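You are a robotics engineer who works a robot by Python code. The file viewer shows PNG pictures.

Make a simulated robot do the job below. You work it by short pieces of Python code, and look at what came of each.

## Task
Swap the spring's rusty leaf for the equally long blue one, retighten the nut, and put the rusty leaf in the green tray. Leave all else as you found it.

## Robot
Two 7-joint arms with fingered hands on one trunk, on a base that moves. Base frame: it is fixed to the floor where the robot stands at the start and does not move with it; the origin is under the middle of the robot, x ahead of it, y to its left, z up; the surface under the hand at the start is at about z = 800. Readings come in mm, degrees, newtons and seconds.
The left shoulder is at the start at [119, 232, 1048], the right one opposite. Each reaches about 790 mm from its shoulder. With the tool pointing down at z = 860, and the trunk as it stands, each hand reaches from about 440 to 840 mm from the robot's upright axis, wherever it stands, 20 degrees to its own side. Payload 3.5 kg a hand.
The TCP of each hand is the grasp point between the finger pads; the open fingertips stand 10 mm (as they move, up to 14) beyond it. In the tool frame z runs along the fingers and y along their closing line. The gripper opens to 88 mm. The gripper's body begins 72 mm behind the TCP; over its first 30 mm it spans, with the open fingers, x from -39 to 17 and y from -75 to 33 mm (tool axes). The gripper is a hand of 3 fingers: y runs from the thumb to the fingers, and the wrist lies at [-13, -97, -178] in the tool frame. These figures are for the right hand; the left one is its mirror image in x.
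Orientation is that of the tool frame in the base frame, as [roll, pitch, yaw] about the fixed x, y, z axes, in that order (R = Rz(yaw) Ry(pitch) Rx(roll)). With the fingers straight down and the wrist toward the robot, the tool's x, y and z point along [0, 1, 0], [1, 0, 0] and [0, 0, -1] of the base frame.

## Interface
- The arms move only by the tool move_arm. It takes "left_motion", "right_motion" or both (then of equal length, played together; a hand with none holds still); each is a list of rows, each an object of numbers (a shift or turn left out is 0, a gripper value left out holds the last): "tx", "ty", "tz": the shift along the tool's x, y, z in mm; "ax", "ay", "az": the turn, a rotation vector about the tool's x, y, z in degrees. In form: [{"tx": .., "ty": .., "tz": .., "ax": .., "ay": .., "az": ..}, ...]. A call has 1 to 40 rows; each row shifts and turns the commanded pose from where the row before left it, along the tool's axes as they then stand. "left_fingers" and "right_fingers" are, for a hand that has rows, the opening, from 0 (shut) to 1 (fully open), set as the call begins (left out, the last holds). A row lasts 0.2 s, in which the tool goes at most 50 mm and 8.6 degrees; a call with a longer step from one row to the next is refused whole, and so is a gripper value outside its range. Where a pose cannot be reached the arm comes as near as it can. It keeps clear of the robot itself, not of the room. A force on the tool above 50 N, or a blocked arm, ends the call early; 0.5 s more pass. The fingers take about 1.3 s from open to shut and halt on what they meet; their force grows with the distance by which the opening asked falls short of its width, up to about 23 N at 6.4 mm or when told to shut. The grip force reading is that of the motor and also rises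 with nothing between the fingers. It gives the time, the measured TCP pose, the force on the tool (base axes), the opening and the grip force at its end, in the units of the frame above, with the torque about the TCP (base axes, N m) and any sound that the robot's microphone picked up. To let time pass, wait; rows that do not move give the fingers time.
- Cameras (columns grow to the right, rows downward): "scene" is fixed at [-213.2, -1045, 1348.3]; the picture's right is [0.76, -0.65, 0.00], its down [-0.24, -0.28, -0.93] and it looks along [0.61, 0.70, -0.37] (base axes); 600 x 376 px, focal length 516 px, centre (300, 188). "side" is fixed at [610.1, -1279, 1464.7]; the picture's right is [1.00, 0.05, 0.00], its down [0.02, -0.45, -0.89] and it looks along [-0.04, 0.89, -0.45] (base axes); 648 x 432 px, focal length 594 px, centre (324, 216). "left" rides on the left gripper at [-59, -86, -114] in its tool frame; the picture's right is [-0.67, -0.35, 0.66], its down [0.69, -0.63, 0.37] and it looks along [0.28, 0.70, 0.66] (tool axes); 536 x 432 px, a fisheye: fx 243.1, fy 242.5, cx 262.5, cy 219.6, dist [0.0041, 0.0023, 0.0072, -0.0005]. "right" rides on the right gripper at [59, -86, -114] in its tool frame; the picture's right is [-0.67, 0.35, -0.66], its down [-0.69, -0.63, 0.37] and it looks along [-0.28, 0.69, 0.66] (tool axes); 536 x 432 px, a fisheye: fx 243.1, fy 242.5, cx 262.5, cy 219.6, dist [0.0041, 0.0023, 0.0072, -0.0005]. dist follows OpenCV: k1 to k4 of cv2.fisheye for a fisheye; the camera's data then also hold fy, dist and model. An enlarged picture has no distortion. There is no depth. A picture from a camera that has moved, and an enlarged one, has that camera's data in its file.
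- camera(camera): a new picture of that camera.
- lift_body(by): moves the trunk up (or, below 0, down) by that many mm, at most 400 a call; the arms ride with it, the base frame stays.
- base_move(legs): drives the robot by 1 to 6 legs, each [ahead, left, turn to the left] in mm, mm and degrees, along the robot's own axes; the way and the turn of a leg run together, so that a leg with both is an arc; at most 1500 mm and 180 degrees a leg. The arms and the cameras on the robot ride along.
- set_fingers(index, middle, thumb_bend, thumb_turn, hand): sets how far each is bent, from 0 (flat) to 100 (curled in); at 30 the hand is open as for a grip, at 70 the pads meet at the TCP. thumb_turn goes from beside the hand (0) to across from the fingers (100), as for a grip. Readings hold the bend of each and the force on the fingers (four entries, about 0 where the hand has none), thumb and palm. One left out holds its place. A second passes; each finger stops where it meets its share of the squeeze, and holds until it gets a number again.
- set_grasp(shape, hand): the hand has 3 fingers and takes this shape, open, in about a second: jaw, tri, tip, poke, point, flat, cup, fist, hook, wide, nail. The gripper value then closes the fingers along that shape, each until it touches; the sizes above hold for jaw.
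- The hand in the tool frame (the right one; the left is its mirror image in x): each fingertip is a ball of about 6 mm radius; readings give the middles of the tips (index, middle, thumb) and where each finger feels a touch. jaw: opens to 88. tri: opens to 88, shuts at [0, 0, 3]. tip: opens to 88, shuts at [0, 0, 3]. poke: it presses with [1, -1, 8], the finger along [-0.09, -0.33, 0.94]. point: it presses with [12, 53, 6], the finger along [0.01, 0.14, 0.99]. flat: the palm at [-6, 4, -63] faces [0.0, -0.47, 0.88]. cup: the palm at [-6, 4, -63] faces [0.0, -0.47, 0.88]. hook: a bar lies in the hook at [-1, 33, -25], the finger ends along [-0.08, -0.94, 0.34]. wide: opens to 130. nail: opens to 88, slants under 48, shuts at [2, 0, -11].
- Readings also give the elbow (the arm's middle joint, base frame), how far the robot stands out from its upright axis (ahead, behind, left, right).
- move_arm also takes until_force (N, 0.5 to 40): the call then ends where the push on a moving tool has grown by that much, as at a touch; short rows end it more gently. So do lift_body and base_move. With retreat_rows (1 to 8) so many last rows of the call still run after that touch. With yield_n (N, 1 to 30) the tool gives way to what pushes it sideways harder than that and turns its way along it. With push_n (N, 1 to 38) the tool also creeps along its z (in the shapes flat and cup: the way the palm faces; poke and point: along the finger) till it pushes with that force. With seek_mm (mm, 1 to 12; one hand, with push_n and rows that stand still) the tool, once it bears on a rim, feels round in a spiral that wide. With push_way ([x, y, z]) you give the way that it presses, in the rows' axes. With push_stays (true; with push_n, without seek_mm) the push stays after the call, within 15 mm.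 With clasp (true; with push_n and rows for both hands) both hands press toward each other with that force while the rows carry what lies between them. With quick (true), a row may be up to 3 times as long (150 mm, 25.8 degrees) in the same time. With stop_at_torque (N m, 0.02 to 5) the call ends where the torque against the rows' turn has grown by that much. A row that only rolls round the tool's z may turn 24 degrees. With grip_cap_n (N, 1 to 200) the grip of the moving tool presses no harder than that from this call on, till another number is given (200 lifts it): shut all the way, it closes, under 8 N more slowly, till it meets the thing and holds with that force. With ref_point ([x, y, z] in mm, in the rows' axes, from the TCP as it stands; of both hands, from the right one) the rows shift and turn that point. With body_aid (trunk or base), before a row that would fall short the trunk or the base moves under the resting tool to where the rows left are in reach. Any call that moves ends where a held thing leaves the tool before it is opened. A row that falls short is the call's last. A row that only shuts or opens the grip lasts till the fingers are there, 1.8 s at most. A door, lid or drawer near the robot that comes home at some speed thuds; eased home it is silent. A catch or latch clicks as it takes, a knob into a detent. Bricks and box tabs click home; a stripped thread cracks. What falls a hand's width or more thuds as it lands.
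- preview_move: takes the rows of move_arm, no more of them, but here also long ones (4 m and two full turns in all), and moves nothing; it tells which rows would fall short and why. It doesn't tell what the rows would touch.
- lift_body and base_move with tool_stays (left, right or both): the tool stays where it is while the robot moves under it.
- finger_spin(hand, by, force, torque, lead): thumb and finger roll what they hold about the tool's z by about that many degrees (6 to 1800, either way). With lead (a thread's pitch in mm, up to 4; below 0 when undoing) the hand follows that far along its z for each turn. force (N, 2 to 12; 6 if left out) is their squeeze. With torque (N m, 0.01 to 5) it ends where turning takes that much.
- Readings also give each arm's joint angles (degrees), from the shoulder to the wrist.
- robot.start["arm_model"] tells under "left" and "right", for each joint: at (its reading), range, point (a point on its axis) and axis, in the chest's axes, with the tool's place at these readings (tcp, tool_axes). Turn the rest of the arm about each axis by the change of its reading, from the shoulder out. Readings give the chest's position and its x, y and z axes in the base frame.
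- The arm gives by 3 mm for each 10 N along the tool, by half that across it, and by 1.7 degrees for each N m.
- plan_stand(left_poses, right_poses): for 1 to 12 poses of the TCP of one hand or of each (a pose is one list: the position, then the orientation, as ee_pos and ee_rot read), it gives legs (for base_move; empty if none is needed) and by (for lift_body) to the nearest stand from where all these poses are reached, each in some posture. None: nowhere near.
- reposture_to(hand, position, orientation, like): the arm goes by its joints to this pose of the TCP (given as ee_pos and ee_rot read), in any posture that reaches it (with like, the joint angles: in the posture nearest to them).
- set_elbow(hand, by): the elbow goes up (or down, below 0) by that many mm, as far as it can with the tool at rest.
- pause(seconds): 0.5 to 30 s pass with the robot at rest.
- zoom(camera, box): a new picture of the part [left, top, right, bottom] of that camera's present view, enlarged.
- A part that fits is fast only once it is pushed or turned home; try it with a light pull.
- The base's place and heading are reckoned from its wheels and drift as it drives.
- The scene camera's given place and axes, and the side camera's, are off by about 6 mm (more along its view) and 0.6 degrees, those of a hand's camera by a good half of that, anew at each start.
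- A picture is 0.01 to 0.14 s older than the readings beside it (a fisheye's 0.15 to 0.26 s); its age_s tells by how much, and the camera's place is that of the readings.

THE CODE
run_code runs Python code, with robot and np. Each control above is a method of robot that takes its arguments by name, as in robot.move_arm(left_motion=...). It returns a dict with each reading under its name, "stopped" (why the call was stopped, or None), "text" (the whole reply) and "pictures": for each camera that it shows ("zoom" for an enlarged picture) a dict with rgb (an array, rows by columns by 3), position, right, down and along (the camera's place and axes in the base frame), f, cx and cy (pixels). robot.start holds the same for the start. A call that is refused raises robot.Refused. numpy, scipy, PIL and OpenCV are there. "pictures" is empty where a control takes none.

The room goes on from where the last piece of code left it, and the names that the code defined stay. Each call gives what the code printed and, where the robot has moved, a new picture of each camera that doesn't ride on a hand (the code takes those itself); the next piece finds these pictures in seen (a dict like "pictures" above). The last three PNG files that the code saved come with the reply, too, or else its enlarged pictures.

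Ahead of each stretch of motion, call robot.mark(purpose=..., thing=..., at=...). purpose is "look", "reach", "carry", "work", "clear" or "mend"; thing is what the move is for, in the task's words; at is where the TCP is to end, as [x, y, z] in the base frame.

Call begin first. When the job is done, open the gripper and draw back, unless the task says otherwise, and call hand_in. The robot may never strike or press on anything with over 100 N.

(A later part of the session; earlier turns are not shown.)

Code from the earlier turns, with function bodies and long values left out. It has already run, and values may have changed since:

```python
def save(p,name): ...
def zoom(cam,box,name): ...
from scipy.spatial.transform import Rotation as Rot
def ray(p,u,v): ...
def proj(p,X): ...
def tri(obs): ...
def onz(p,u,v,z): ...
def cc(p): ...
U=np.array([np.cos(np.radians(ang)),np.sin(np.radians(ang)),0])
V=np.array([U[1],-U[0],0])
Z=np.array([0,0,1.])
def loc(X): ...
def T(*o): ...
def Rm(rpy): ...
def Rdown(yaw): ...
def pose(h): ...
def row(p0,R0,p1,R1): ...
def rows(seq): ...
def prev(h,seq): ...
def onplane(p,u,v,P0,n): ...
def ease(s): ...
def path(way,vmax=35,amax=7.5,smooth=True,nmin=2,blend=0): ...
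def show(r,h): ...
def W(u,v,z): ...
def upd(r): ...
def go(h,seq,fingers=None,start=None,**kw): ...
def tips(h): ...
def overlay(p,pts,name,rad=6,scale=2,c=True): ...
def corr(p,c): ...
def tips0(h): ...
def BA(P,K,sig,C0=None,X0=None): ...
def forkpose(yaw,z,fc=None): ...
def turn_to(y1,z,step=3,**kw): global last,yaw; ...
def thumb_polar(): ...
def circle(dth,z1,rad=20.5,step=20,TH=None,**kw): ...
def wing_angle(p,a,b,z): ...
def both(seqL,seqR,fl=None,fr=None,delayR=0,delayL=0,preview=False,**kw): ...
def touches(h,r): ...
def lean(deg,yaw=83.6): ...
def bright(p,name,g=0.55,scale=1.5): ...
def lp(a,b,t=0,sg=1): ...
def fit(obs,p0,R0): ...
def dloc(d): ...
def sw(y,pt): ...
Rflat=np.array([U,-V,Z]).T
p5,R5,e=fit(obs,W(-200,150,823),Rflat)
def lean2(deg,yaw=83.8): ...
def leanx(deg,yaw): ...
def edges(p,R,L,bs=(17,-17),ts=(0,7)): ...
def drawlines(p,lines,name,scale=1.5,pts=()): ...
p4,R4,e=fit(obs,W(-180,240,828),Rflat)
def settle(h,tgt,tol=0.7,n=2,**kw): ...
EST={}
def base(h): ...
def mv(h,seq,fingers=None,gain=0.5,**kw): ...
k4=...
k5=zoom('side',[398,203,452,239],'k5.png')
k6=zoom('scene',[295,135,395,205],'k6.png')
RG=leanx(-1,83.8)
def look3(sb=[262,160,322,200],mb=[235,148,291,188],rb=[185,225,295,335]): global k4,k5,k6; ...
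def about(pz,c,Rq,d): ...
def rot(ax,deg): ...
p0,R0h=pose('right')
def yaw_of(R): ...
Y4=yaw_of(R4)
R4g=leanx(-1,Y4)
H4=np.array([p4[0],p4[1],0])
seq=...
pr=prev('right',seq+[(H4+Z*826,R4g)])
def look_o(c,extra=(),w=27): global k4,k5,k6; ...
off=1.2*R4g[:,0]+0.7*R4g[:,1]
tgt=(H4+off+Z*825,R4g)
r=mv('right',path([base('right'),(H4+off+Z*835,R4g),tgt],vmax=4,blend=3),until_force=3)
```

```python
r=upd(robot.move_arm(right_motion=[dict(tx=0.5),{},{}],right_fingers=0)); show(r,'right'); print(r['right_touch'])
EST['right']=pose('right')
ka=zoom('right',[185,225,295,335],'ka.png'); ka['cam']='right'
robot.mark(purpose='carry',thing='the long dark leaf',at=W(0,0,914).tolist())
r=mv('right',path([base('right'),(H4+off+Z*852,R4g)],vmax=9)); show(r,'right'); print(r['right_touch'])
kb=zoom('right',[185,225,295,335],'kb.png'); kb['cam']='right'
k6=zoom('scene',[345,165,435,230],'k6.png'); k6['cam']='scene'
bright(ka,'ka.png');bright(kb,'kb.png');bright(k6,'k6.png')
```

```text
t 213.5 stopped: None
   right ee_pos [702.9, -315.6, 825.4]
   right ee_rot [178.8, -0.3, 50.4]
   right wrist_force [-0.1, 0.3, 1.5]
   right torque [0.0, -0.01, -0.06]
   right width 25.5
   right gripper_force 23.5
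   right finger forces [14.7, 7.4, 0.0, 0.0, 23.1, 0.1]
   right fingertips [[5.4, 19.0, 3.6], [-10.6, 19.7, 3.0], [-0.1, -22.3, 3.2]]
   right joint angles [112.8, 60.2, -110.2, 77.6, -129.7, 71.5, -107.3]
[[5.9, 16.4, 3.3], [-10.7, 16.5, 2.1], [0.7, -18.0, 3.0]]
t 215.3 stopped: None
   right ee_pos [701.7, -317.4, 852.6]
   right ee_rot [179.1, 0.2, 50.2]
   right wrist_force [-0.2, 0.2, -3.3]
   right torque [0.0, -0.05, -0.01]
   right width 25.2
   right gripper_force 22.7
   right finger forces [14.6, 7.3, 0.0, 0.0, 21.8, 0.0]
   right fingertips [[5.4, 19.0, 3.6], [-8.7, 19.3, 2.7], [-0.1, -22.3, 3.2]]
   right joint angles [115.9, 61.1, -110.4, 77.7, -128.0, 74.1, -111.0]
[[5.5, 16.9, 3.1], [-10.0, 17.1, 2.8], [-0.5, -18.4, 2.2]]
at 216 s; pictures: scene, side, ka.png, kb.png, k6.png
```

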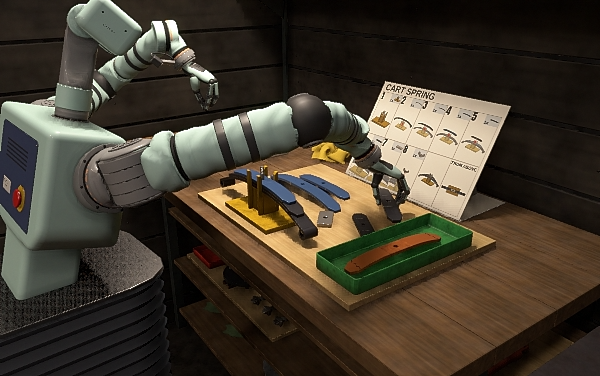

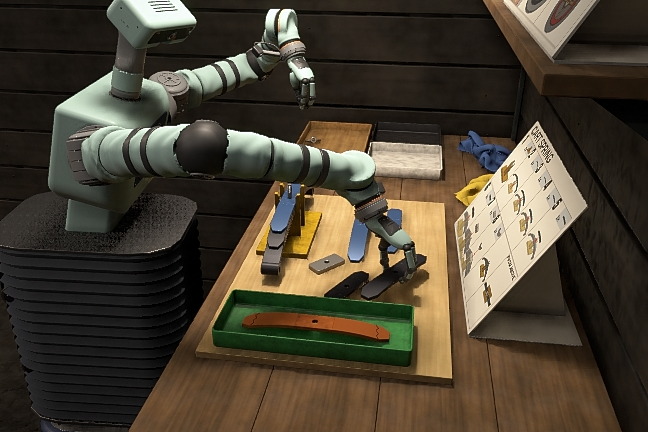

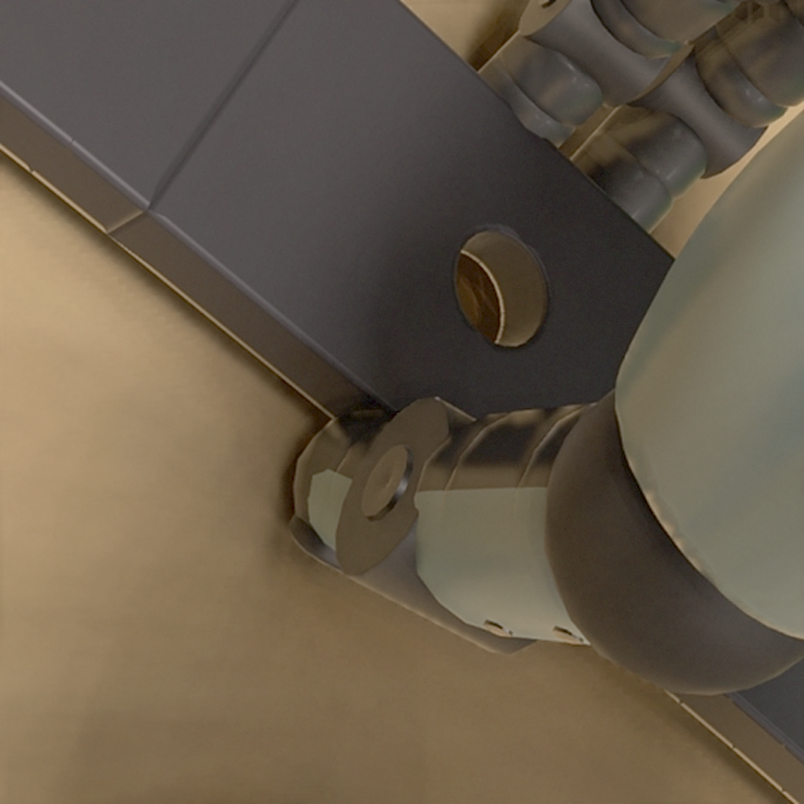

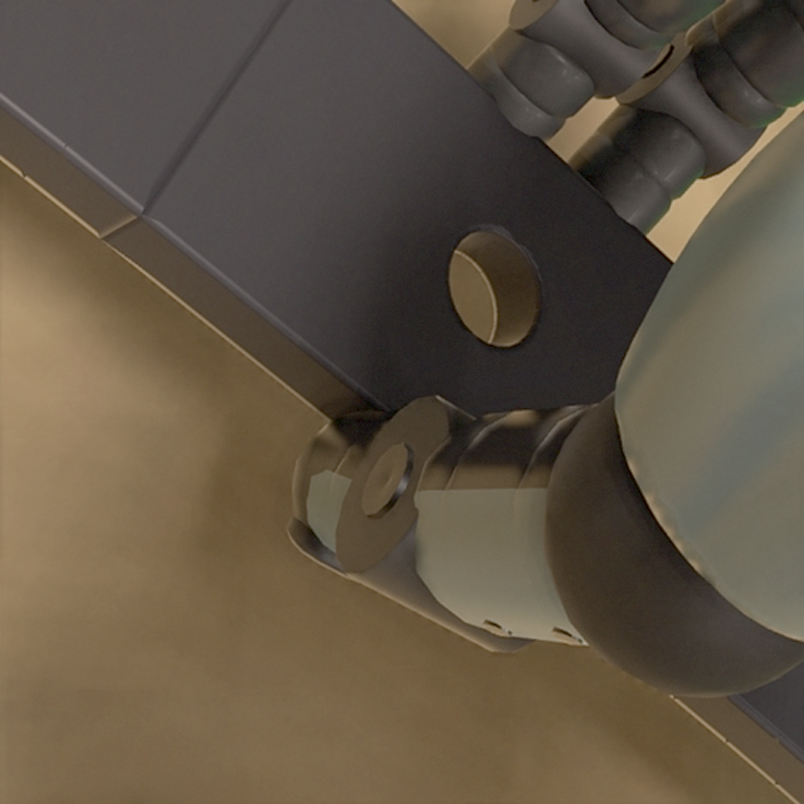

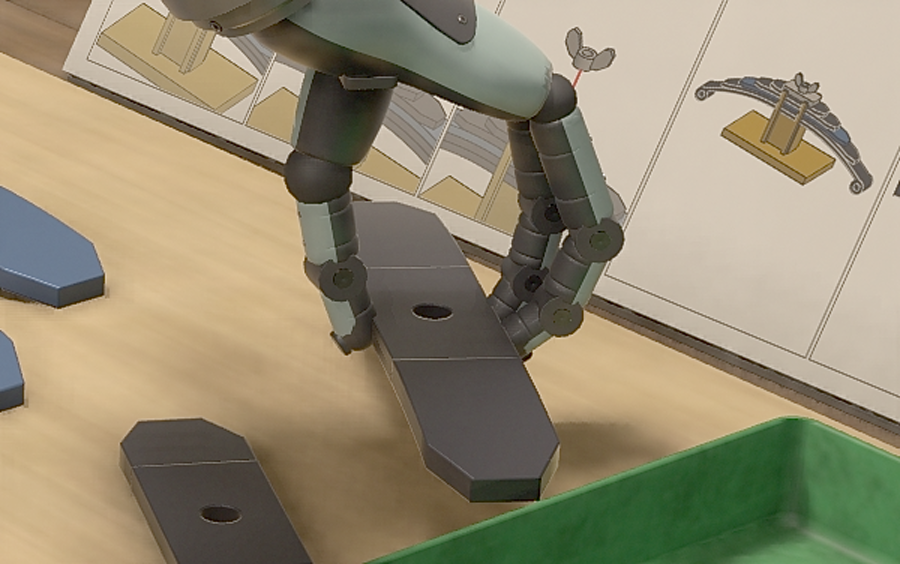

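```python
tgt=(W(-0.5,1.2,952),RG)
seq=path([base('right'),(W(-150,205,905),leanx(-1,55)),(W(-15,50,970),leanx(-1,82)),(W(-0.8,3,967),RG),tgt],vmax=22,amax=5,blend=14)
print(len(seq),prev('right',seq)['text'])
r=mv('right',seq); show(r,'right'); print(loc(pose('right')[0]))
look3()
```

```text
19 every row is in reach
right fingertips at the last pose, as now bent (base frame): [[500.0, -110.0, 949.0], [498.0, -124.0, 949.0], [458.0, -110.0, 949.0]]
t 222.1 stopped: None
   right ee_pos [480.5, -113.2, 952.9]
   right ee_rot [179.1, -0.2, 83.7]
   right wrist_force [-0.2, -1.1, -2.5]
   right torque [-0.01, 0.01, -0.02]
   right width 24.9
   right gripper_force 23.1
   right finger forces [14.2, 8.2, 0.0, 0.0, 22.4, 0.0]
   right fingertips [[4.3, 19.5, 3.0], [-8.7, 19.3, 2.7], [-1.7, -21.5, 1.8]]
   right joint angles [141.3, 66.5, -103.4, 131.8, -127.9, 87.5, -102.7]
[ -1.11   1.83 952.9 ]
at 223 s; pictures: scene, side, k4.png, k5.png, k6.png
```

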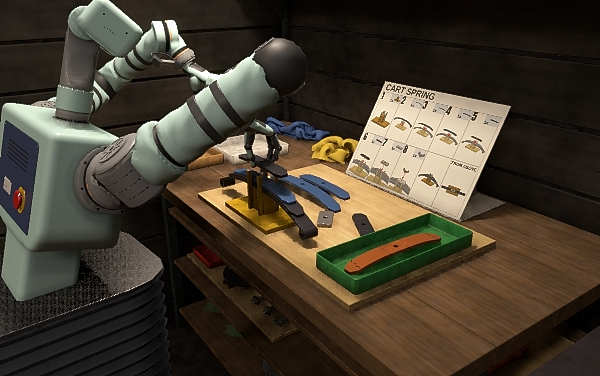

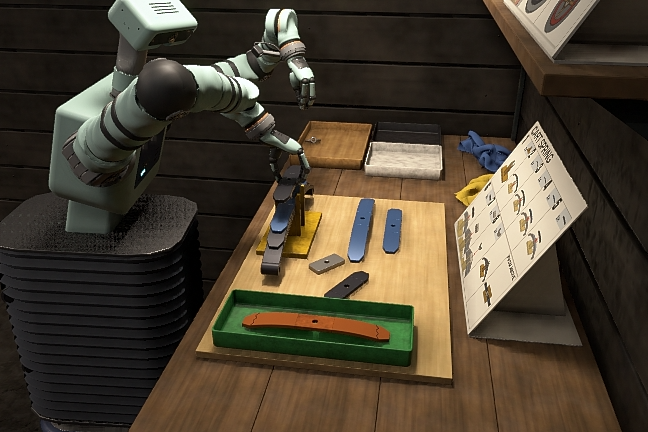

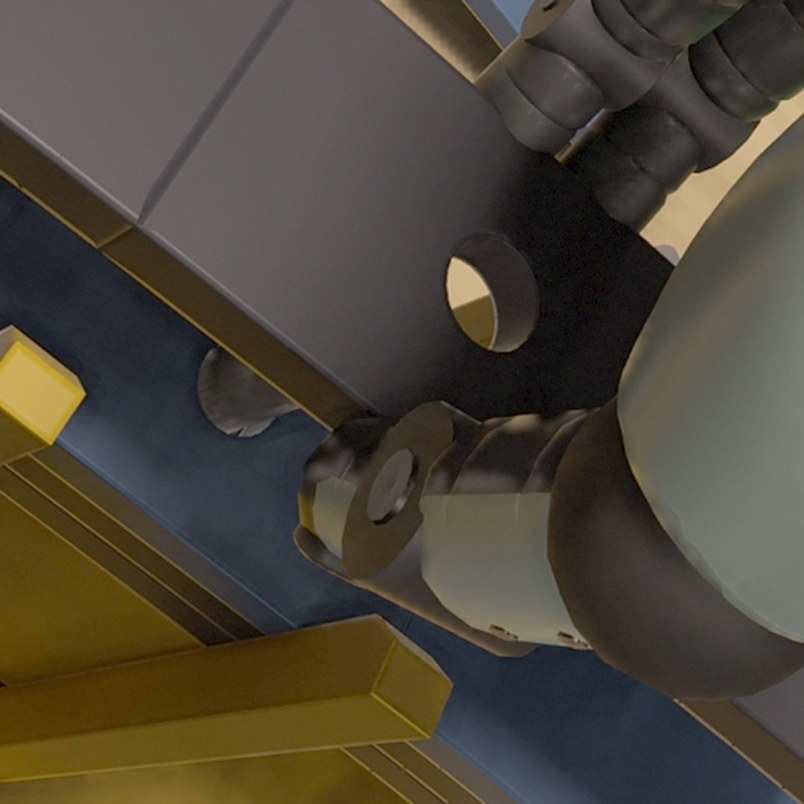

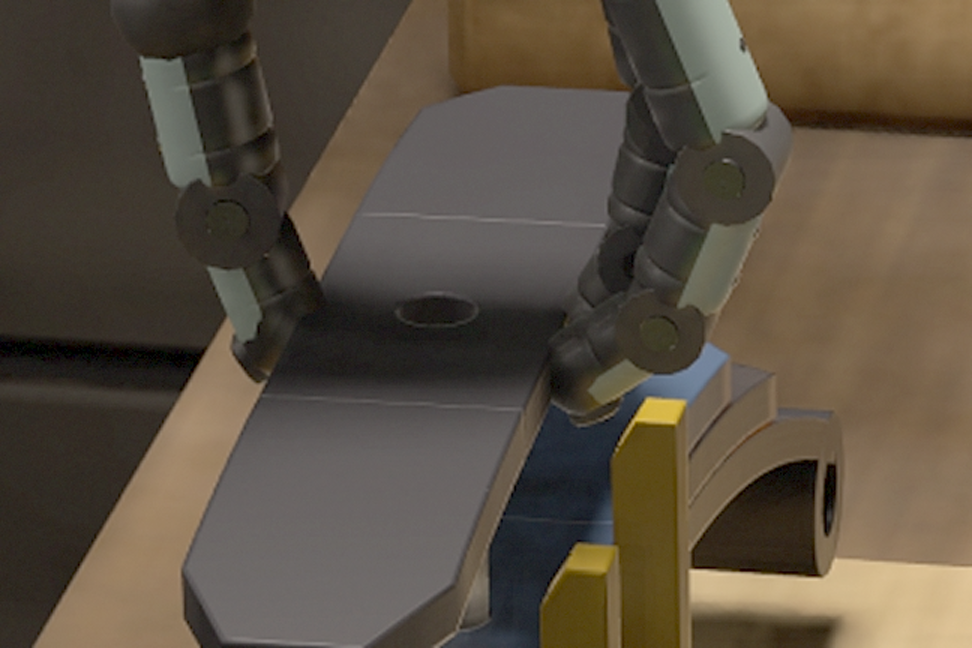

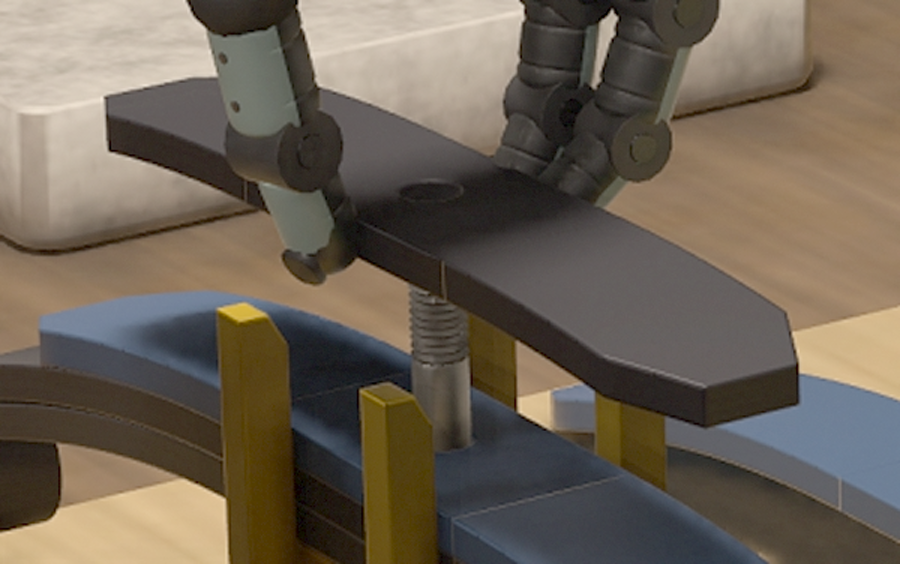

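```python
obs=[(k5,1.5,lp(32,17),(358,213)),(k5,1.5,lp(-32,17),(262,395)),(k5,1.5,lp(-32,-17),(521,410)),(k5,1.5,lp(0,0),(437,310)),(k5,1.5,lp(-96,9),(222,639)),
(k6,1.5,lp(0,0),(432,190)),(k6,1.5,lp(-32,17),(443,260)),(k6,1.5,lp(-96,9),(705,388)),(k6,1.5,lp(-96,-9),(798,364)),(k6,1.5,lp(96,9),(106,97))]
pb,Rb,e=fit(obs,W(0,0,950),Rflat); print(loc(pb),e,[dloc(Rb[:,i]) for i in range(3)])
c=pb+Rb@[0,0,-7]; print('hole bottom',loc(c))
BT=W(0.1,-0.1,939.6)
def insert(c,Rb,depth=9,level=True):
    pz=pose('right'); EST['right']=pz
    d=BT-c; h=-d[2]; d[2]=0
    want=np.array([U,-V,Z]).T
    rv=Rot.from_matrix(want@Rb.T).as_rotvec()*0.8
    a1=about(pz,c,Rot.from_rotvec(rv).as_matrix(),d); print('shift',dloc(d),'turn',np.degrees(rv),'gap',h)
    a1=(a1[0]-Z*max(0,h-3.5),a1[1]); rest=min(h,3.5)+depth
    seq=path([pz,a1],vmax=2,amax=2)+[(a1[0]-Z*x,a1[1]) for x in np.r_[0.7,np.arange(2,rest+1,2)]]
    r=mv('right',seq,until_force=2.5); show(r,'right'); print(loc(pose('right')[0]),loc(seq[-1][0]))
    return r
if e.max()<1.6 and np.linalg.norm((BT-c)[:2])<4:
    r=insert(c,Rb); look3()
```

```text
[ -0.24  -0.76 952.58] [0.56 0.04 0.27 0.33 0.51 0.25 0.38 0.03 0.28 0.47] [array([ 1.  , -0.01, -0.02]), array([-0.01, -1.  , -0.  ]), array([ 0.02, -0.  ,  1.  ])]
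hole bottom [ -0.36  -0.74 945.59]
shift [0.46 0.64 0.  ] turn [ 0.77  0.04 -0.63] gap 5.985677950521904
t 227.3 stopped: None
   right ee_pos [480.0, -112.6, 938.5]
   right ee_rot [179.3, -0.6, 83.6]
   right wrist_force [0.1, 0.6, -4.0]
   right torque [-0.01, 0.02, -0.01]
   right width 24.9
   right gripper_force 22.5
   right finger forces [14.4, 7.5, 0.0, 0.0, 21.9, 0.0]
   right fingertips [[4.3, 19.5, 3.0], [-8.7, 19.3, 2.7], [0.4, -22.7, 3.2]]
   right joint angles [139.3, 66.2, -103.9, 132.5, -130.1, 86.5, -100.3]
[ -0.57   1.27 938.5 ] [ -0.77   2.48 938.4 ]
at 228 s; pictures: scene, side, k4.png, k5.png, k6.png
```

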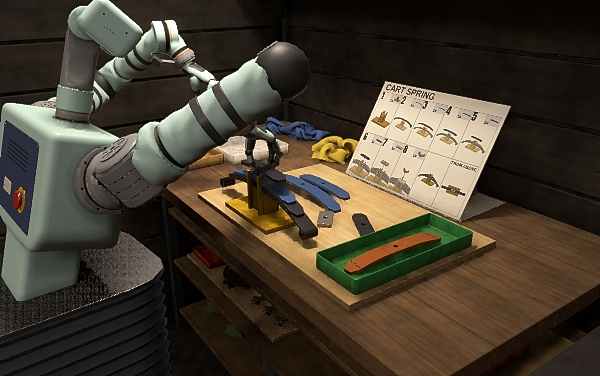

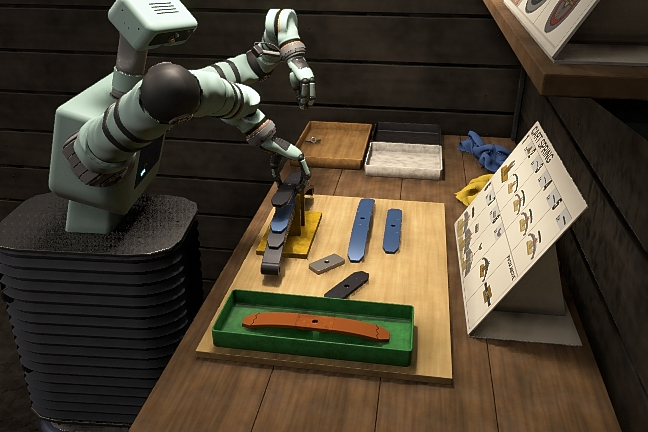

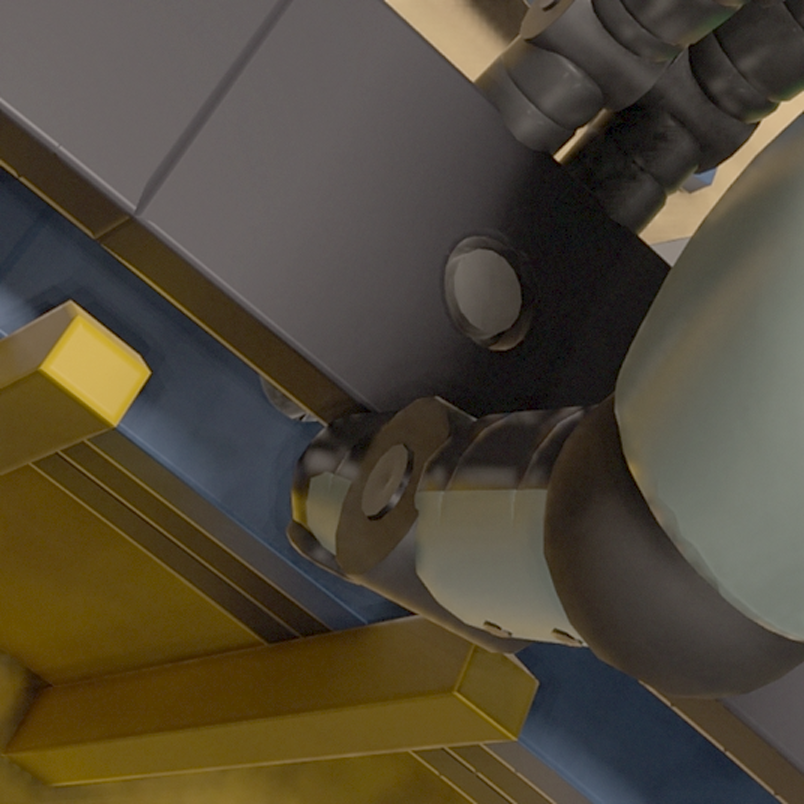

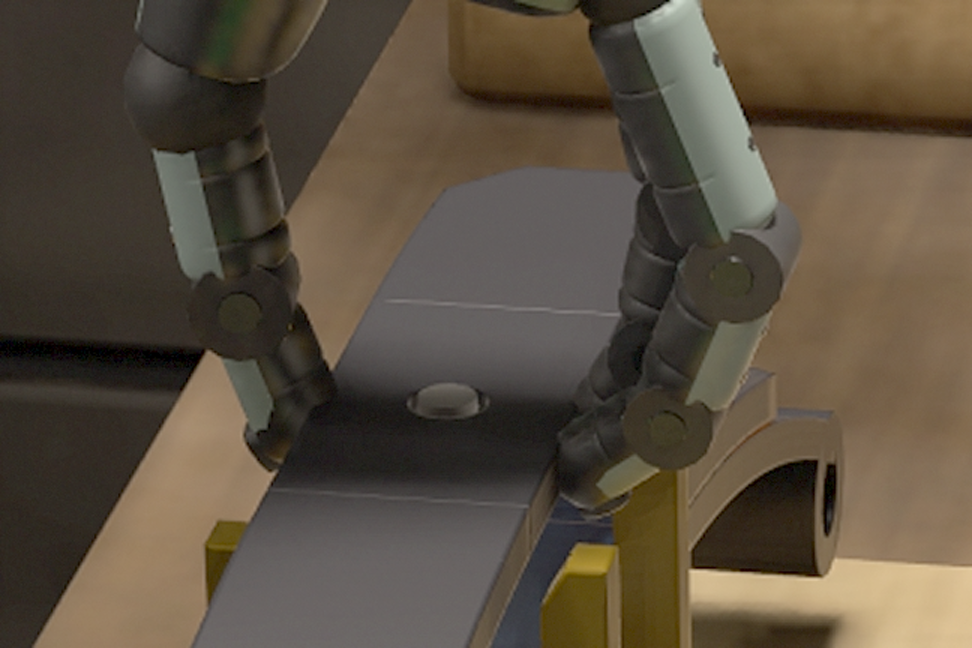

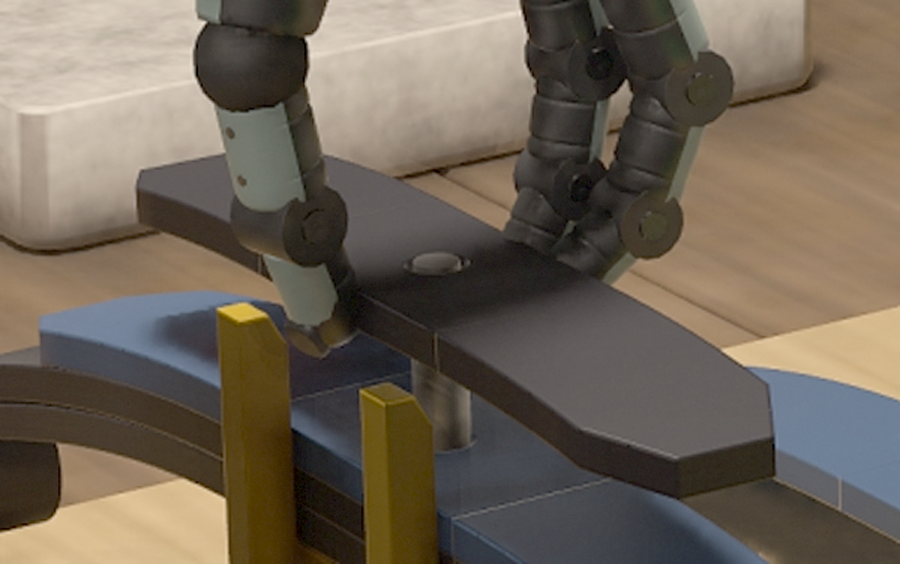

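```python
p0,R0h=base('right')
tgt=(W(-0.6,1.5,914.8),R0h)
r=mv('right',path([(p0,R0h),tgt],vmax=4),until_force=4.5); print(r['stopped'],loc(pose('right')[0]),r['right_wrist_force'])
look3(sb=[255,170,330,220],mb=[215,150,325,225])
print(p5,yaw_of(R5))
```

```text
None [ -0.72   1.69 913.5 ] [0.6, 0.3, -3.2]
[ 608.2  -323.44  823.25] 54.72072654671949
at 233 s; pictures: scene, side, k4.png, k5.png, k6.png
```

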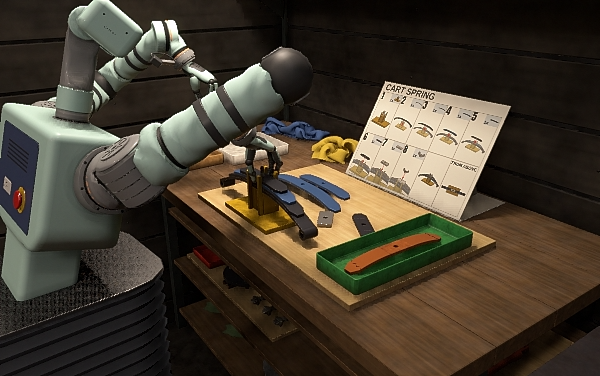

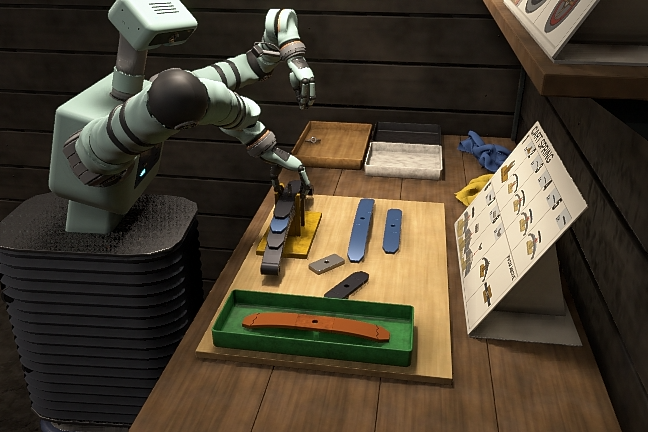

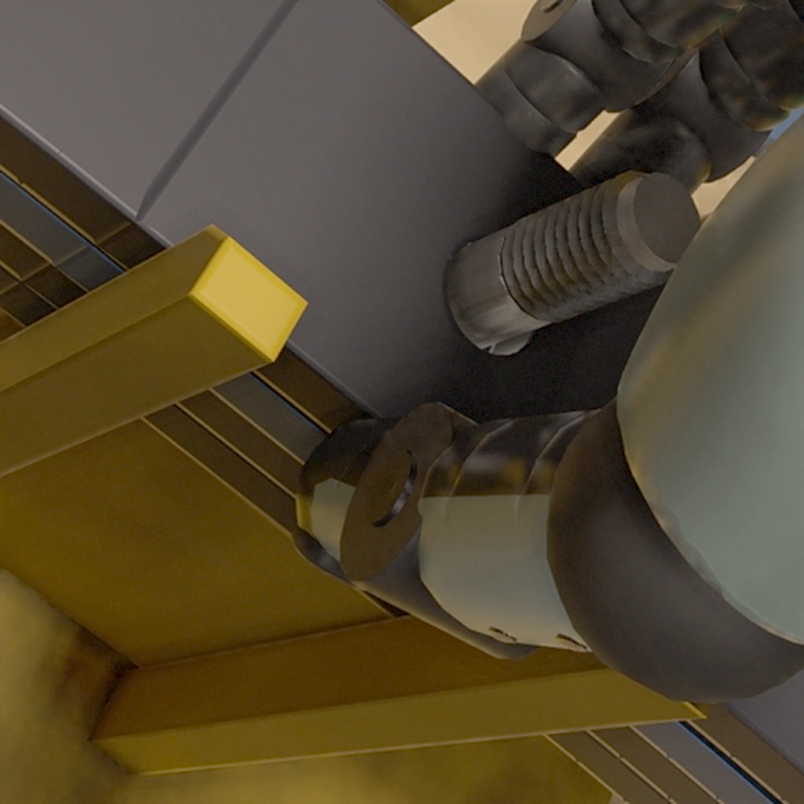

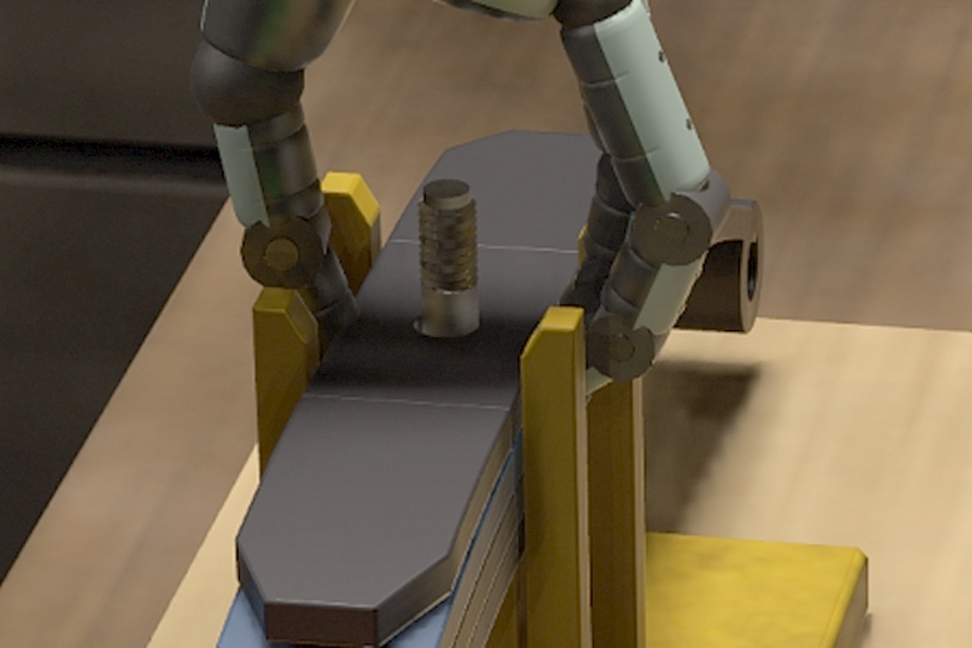

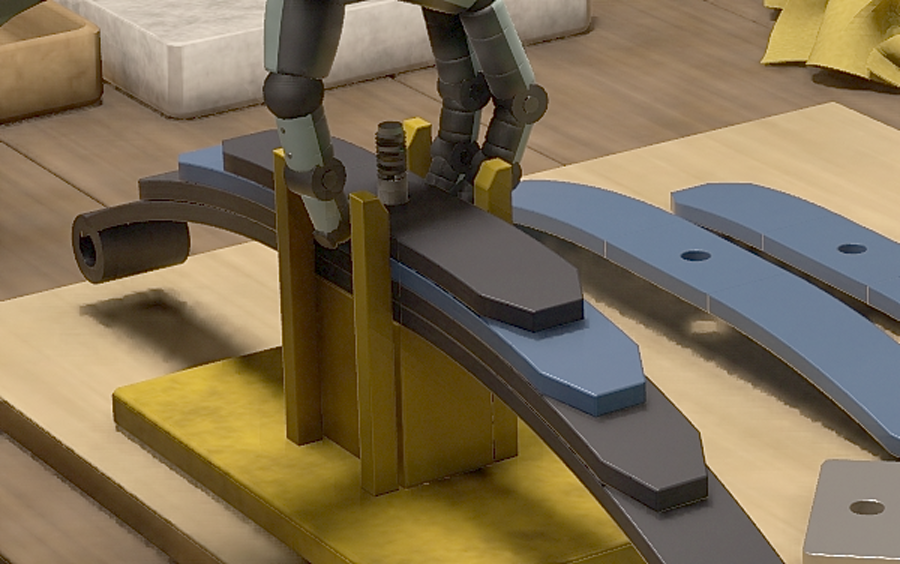

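```python
p0,R0h=pose('right'); EST['right']=(p0,R0h)
robot.mark(purpose='clear',thing='the long dark leaf',at=(p0+Z*48).tolist())
r=upd(robot.move_arm(right_motion=[dict(tz=0.6),{}],right_fingers=50/88)); print(r['right_width'],r['right_finger forces'],r['stopped'])
Y5=yaw_of(R5); R5g=Rdown(Y5); H5=np.array([p5[0],p5[1],0])
off5=-1.5*R5g[:,0]+0.7*R5g[:,1]
tgt=(H5+off5+Z*856,R5g)
seq=path([base('right'),(p0+Z*25+0.5*U,R0h),(p0+Z*52,R0h),(W(-50,60,962),Rdown(76)),(H5+Z*890,R5g),tgt],vmax=30,amax=6,blend=14)
pr=prev('right',seq+[(H5+Z*822,R5g)]); print(len(seq),pr['text'])
if 'every row' in pr['text'] and r['right_width']>40:
    robot.mark(purpose='reach',thing='the short dark leaf',at=(H5+Z*824).tolist())
    r=mv('right',seq); print(r['stopped'],pose('right')[0]-H5)
    r=upd(robot.set_grasp(shape='nail',hand='right')); show(r,'right')
    tgt=(H5+off5+Z*836,R5g)
    r=mv('right',path([base('right'),tgt],vmax=5),fingers=45/88); show(r,'right'); print(R5g.T@(pose('right')[0]-H5))
    look_o(p5+Z*8,[p5])
```

```text
49.7 [0.1, 0.0, 0.1, 0.0, 0.0, 0.0] None
15 every row is in reach
right fingertips at the last pose, as now bent (base frame): [[636.0, -337.0, 820.0], [628.0, -348.0, 820.0], [582.0, -304.0, 821.0]]
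None [ -1.8   -1.56 857.9 ]
t 239.2 stopped: None
   right ee_pos [606.4, -324.9, 858.0]
   right ee_rot [-179.7, -0.3, 54.3]
   right wrist_force [0.2, 0.5, 0.4]
   right torque [-0.03, 0.01, 0.02]
   right width 81.5
   right gripper_force 0.1
   right finger forces [0.1, 0.0, 0.0, 0.0, 0.0, 0.0]
   right fingertips [[0.8, 48.1, 2.6], [-8.3, -1.9, -36.2], [0.1, -49.8, 2.0]]
   right joint angles [122.5, 77.3, -115.4, 105.9, -135.2, 75.8, -103.0]
t 242.3 stopped: None
   right ee_pos [607.8, -326.2, 835.2]
   right ee_rot [-179.9, 0.2, 54.3]
   right wrist_force [0.9, 0.0, 0.0]
   right torque [0.0, 0.01, 0.01]
   right width 44.8
   right gripper_force 0.2
   right finger forces [0.1, 0.1, 0.0, 0.0, 0.0, 0.0]
   right fingertips [[1.2, 29.2, -10.6], [-7.6, -2.8, -40.3], [1.0, -29.3, -10.9]]
   right joint angles [119.6, 76.0, -115.7, 105.4, -137.4, 74.2, -100.2]
[  -2.48    1.27 -835.2 ]
at 243 s; pictures: scene, side, o1.png, o2.png, o3.png
```

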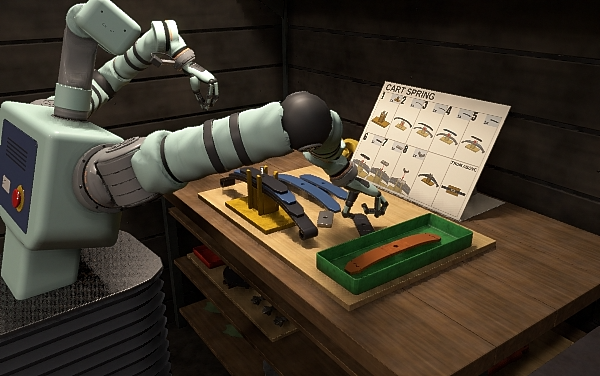

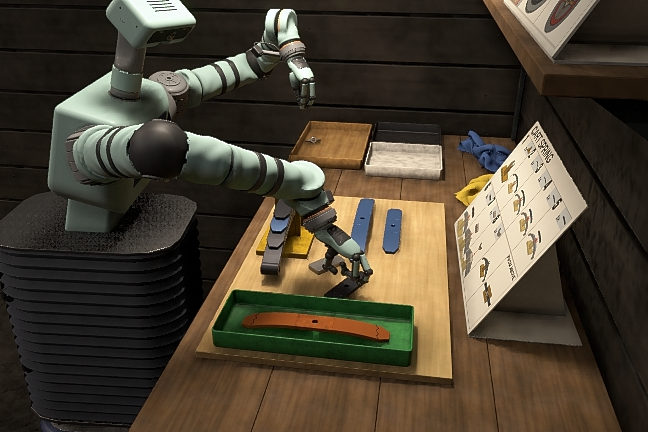

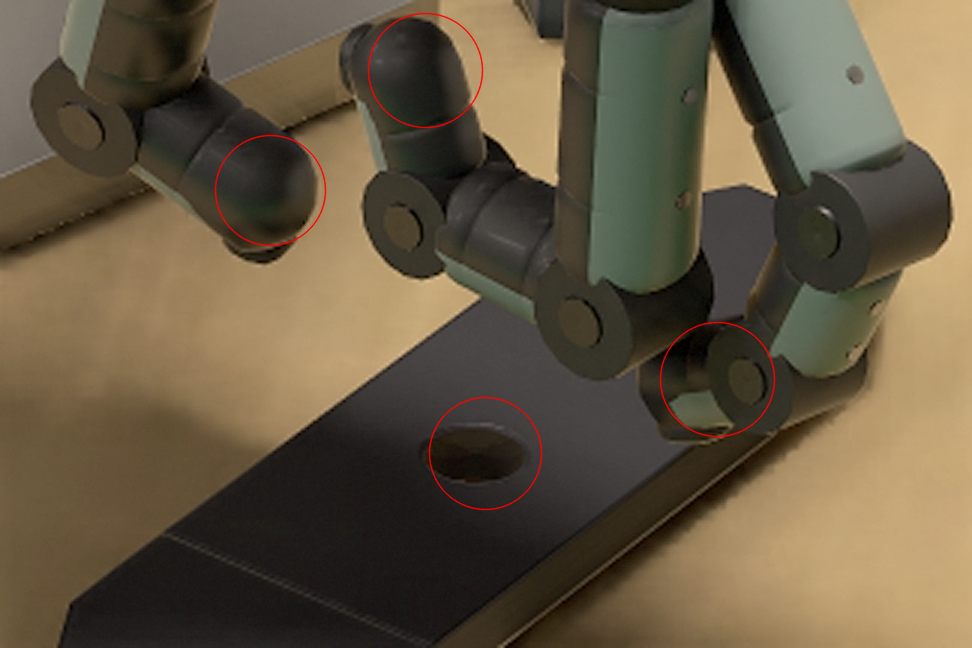

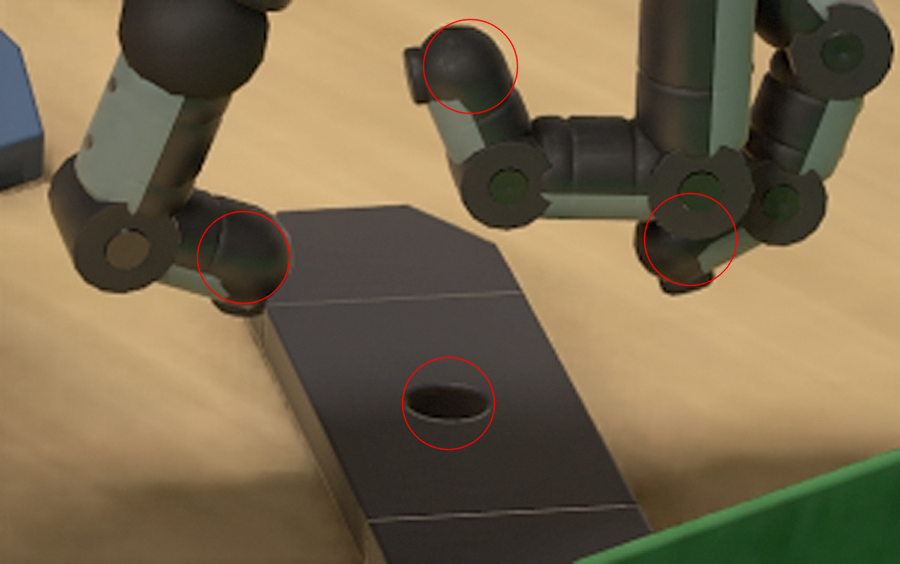

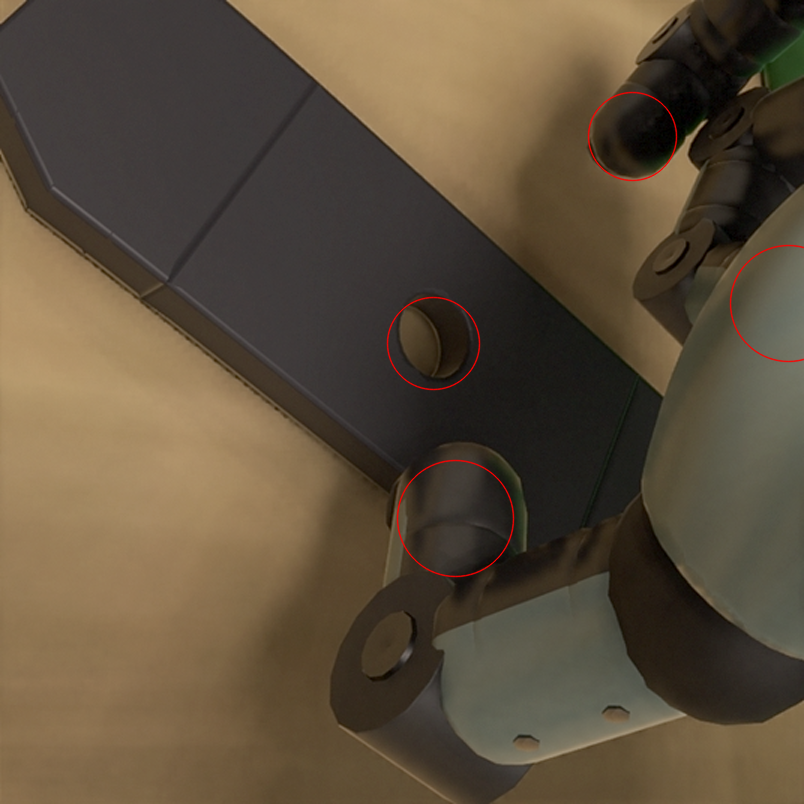

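```python
off5=-1.0*R5g[:,0]+0.9*R5g[:,1]
tgt=(H5+off5+Z*808.5,R5g)
r=mv('right',path([base('right'),(H5+off5+Z*820,R5g)],vmax=4,smooth=False)+[(H5+off5+Z*z,R5g) for z in(817,815,813.5,812,810.5,809)],until_force=2.5); print(r['stopped'],R5g.T@(pose('right')[0]-H5),r['right_wrist_force'],r['right_finger forces'])
look_o(p5+Z*5,[p5])
```

```text
stopped in row 10 (right hand): the force on the tool changed by as much as was asked; the commanded pose now lies on the row's line, as far along as the tool got [  -1.88    0.23 -810.  ] [-1.0, -1.3, -0.7] [0.1, 0.1, 0.0, 0.0, 0.0, 0.1]
at 248 s; pictures: scene, side, o1.png, o2.png, o3.png
```

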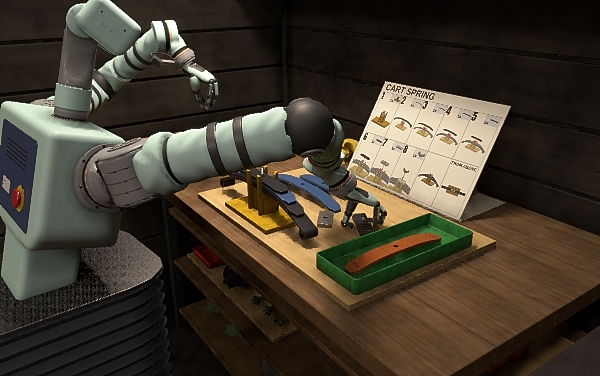

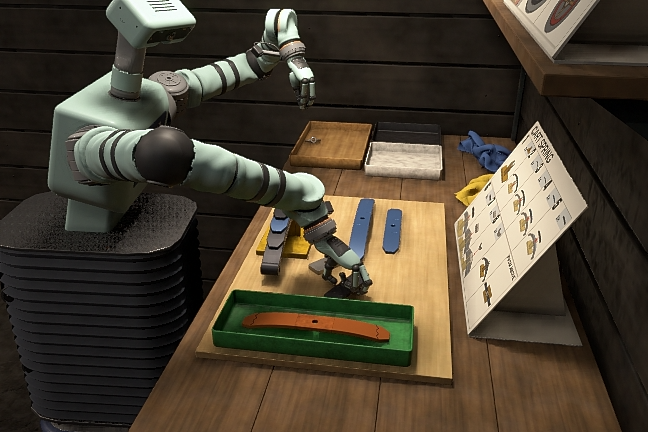

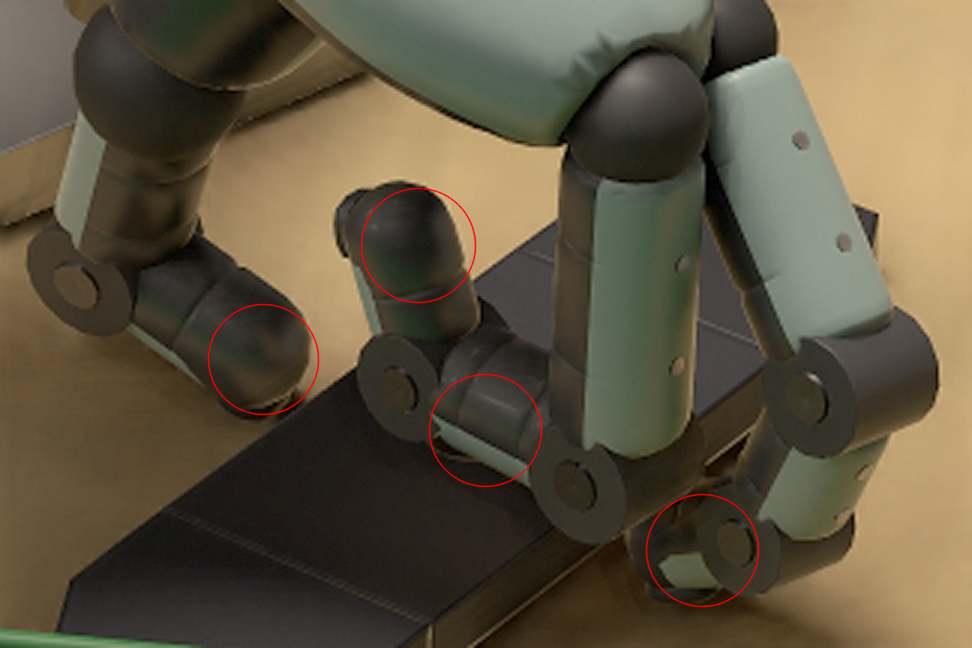

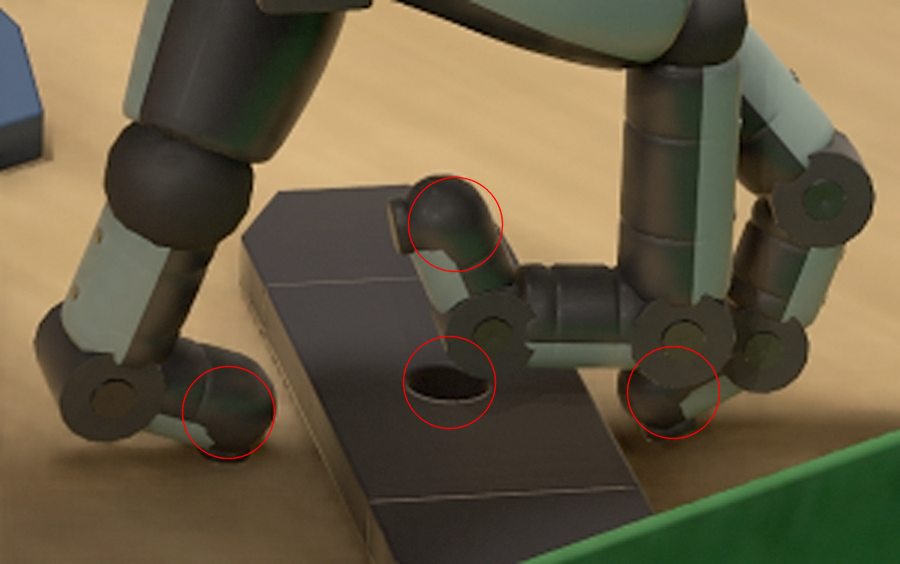

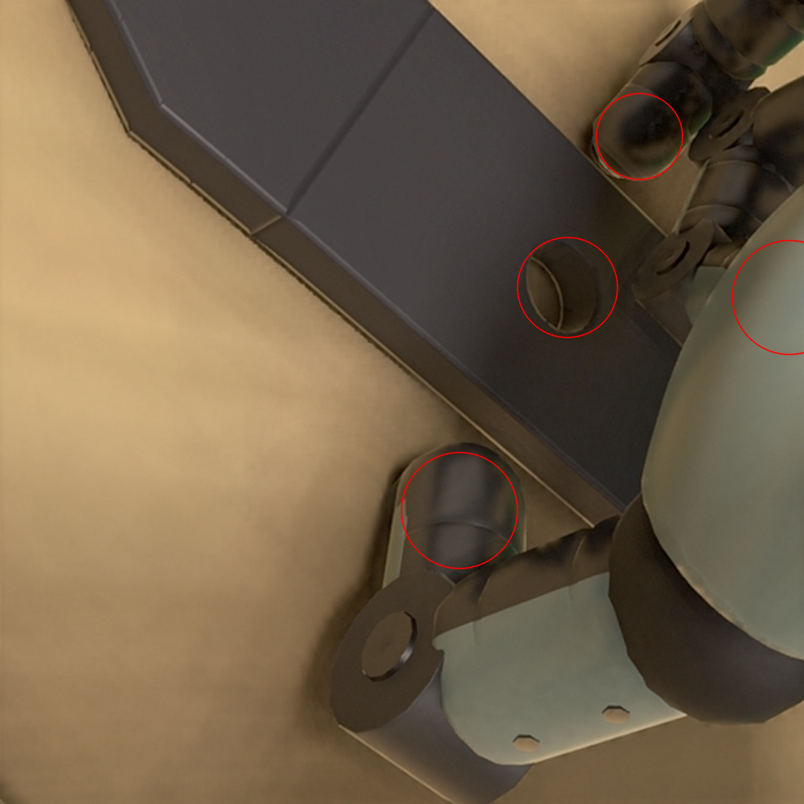

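```python
r=upd(robot.move_arm(right_motion=[dict(tx=0.8,ty=0.7),{},{},{},{},{}],right_fingers=0,grip_cap_n=8,push_n=3)); show(r,'right'); print(r.get('right_touch'),R5g.T@(pose('right')[0]-H5))
def zoom_at(cam,c,w=25,name=None):
    u,v=proj(cc(seen[cam]|{'cam':cam}),c); asp=0.627 if cam=='scene' else 0.667
    p=zoom(cam,[u-w,v-w*asp,u+w,v+w*asp],name or cam+'.png'); p['cam']=cam; bright(p,name or cam+'.png'); return p
k6=zoom_at('scene',p5+Z*5,20)
ka=zoom('right',[185,215,305,335],'ka.png'); ka['cam']='right'; bright(ka,'ka.png')
```

```text
t 251.9 stopped: None
   right ee_pos [608.5, -323.5, 809.5]
   right ee_rot [-180.0, 0.0, 54.7]
   right wrist_force [-1.0, -0.1, 4.1]
   right torque [-0.04, -0.06, -0.03]
   right width 30.2
   right gripper_force 7.8
   right finger forces [10.3, 0.0, 0.0, 0.0, 9.4, 0.0]
   right fingertips [[1.2, 19.6, -11.3], [-7.2, -3.5, -46.0], [1.3, -23.5, -11.6]]
   right joint angles [116.1, 74.3, -115.5, 104.5, -139.7, 71.9, -96.9]
[[2.3, 16.9, -9.0], None, [-0.4, -19.0, -10.7]] [   0.12    0.28 -809.5 ]
at 253 s; pictures: scene, side, scene.png, ka.png
```

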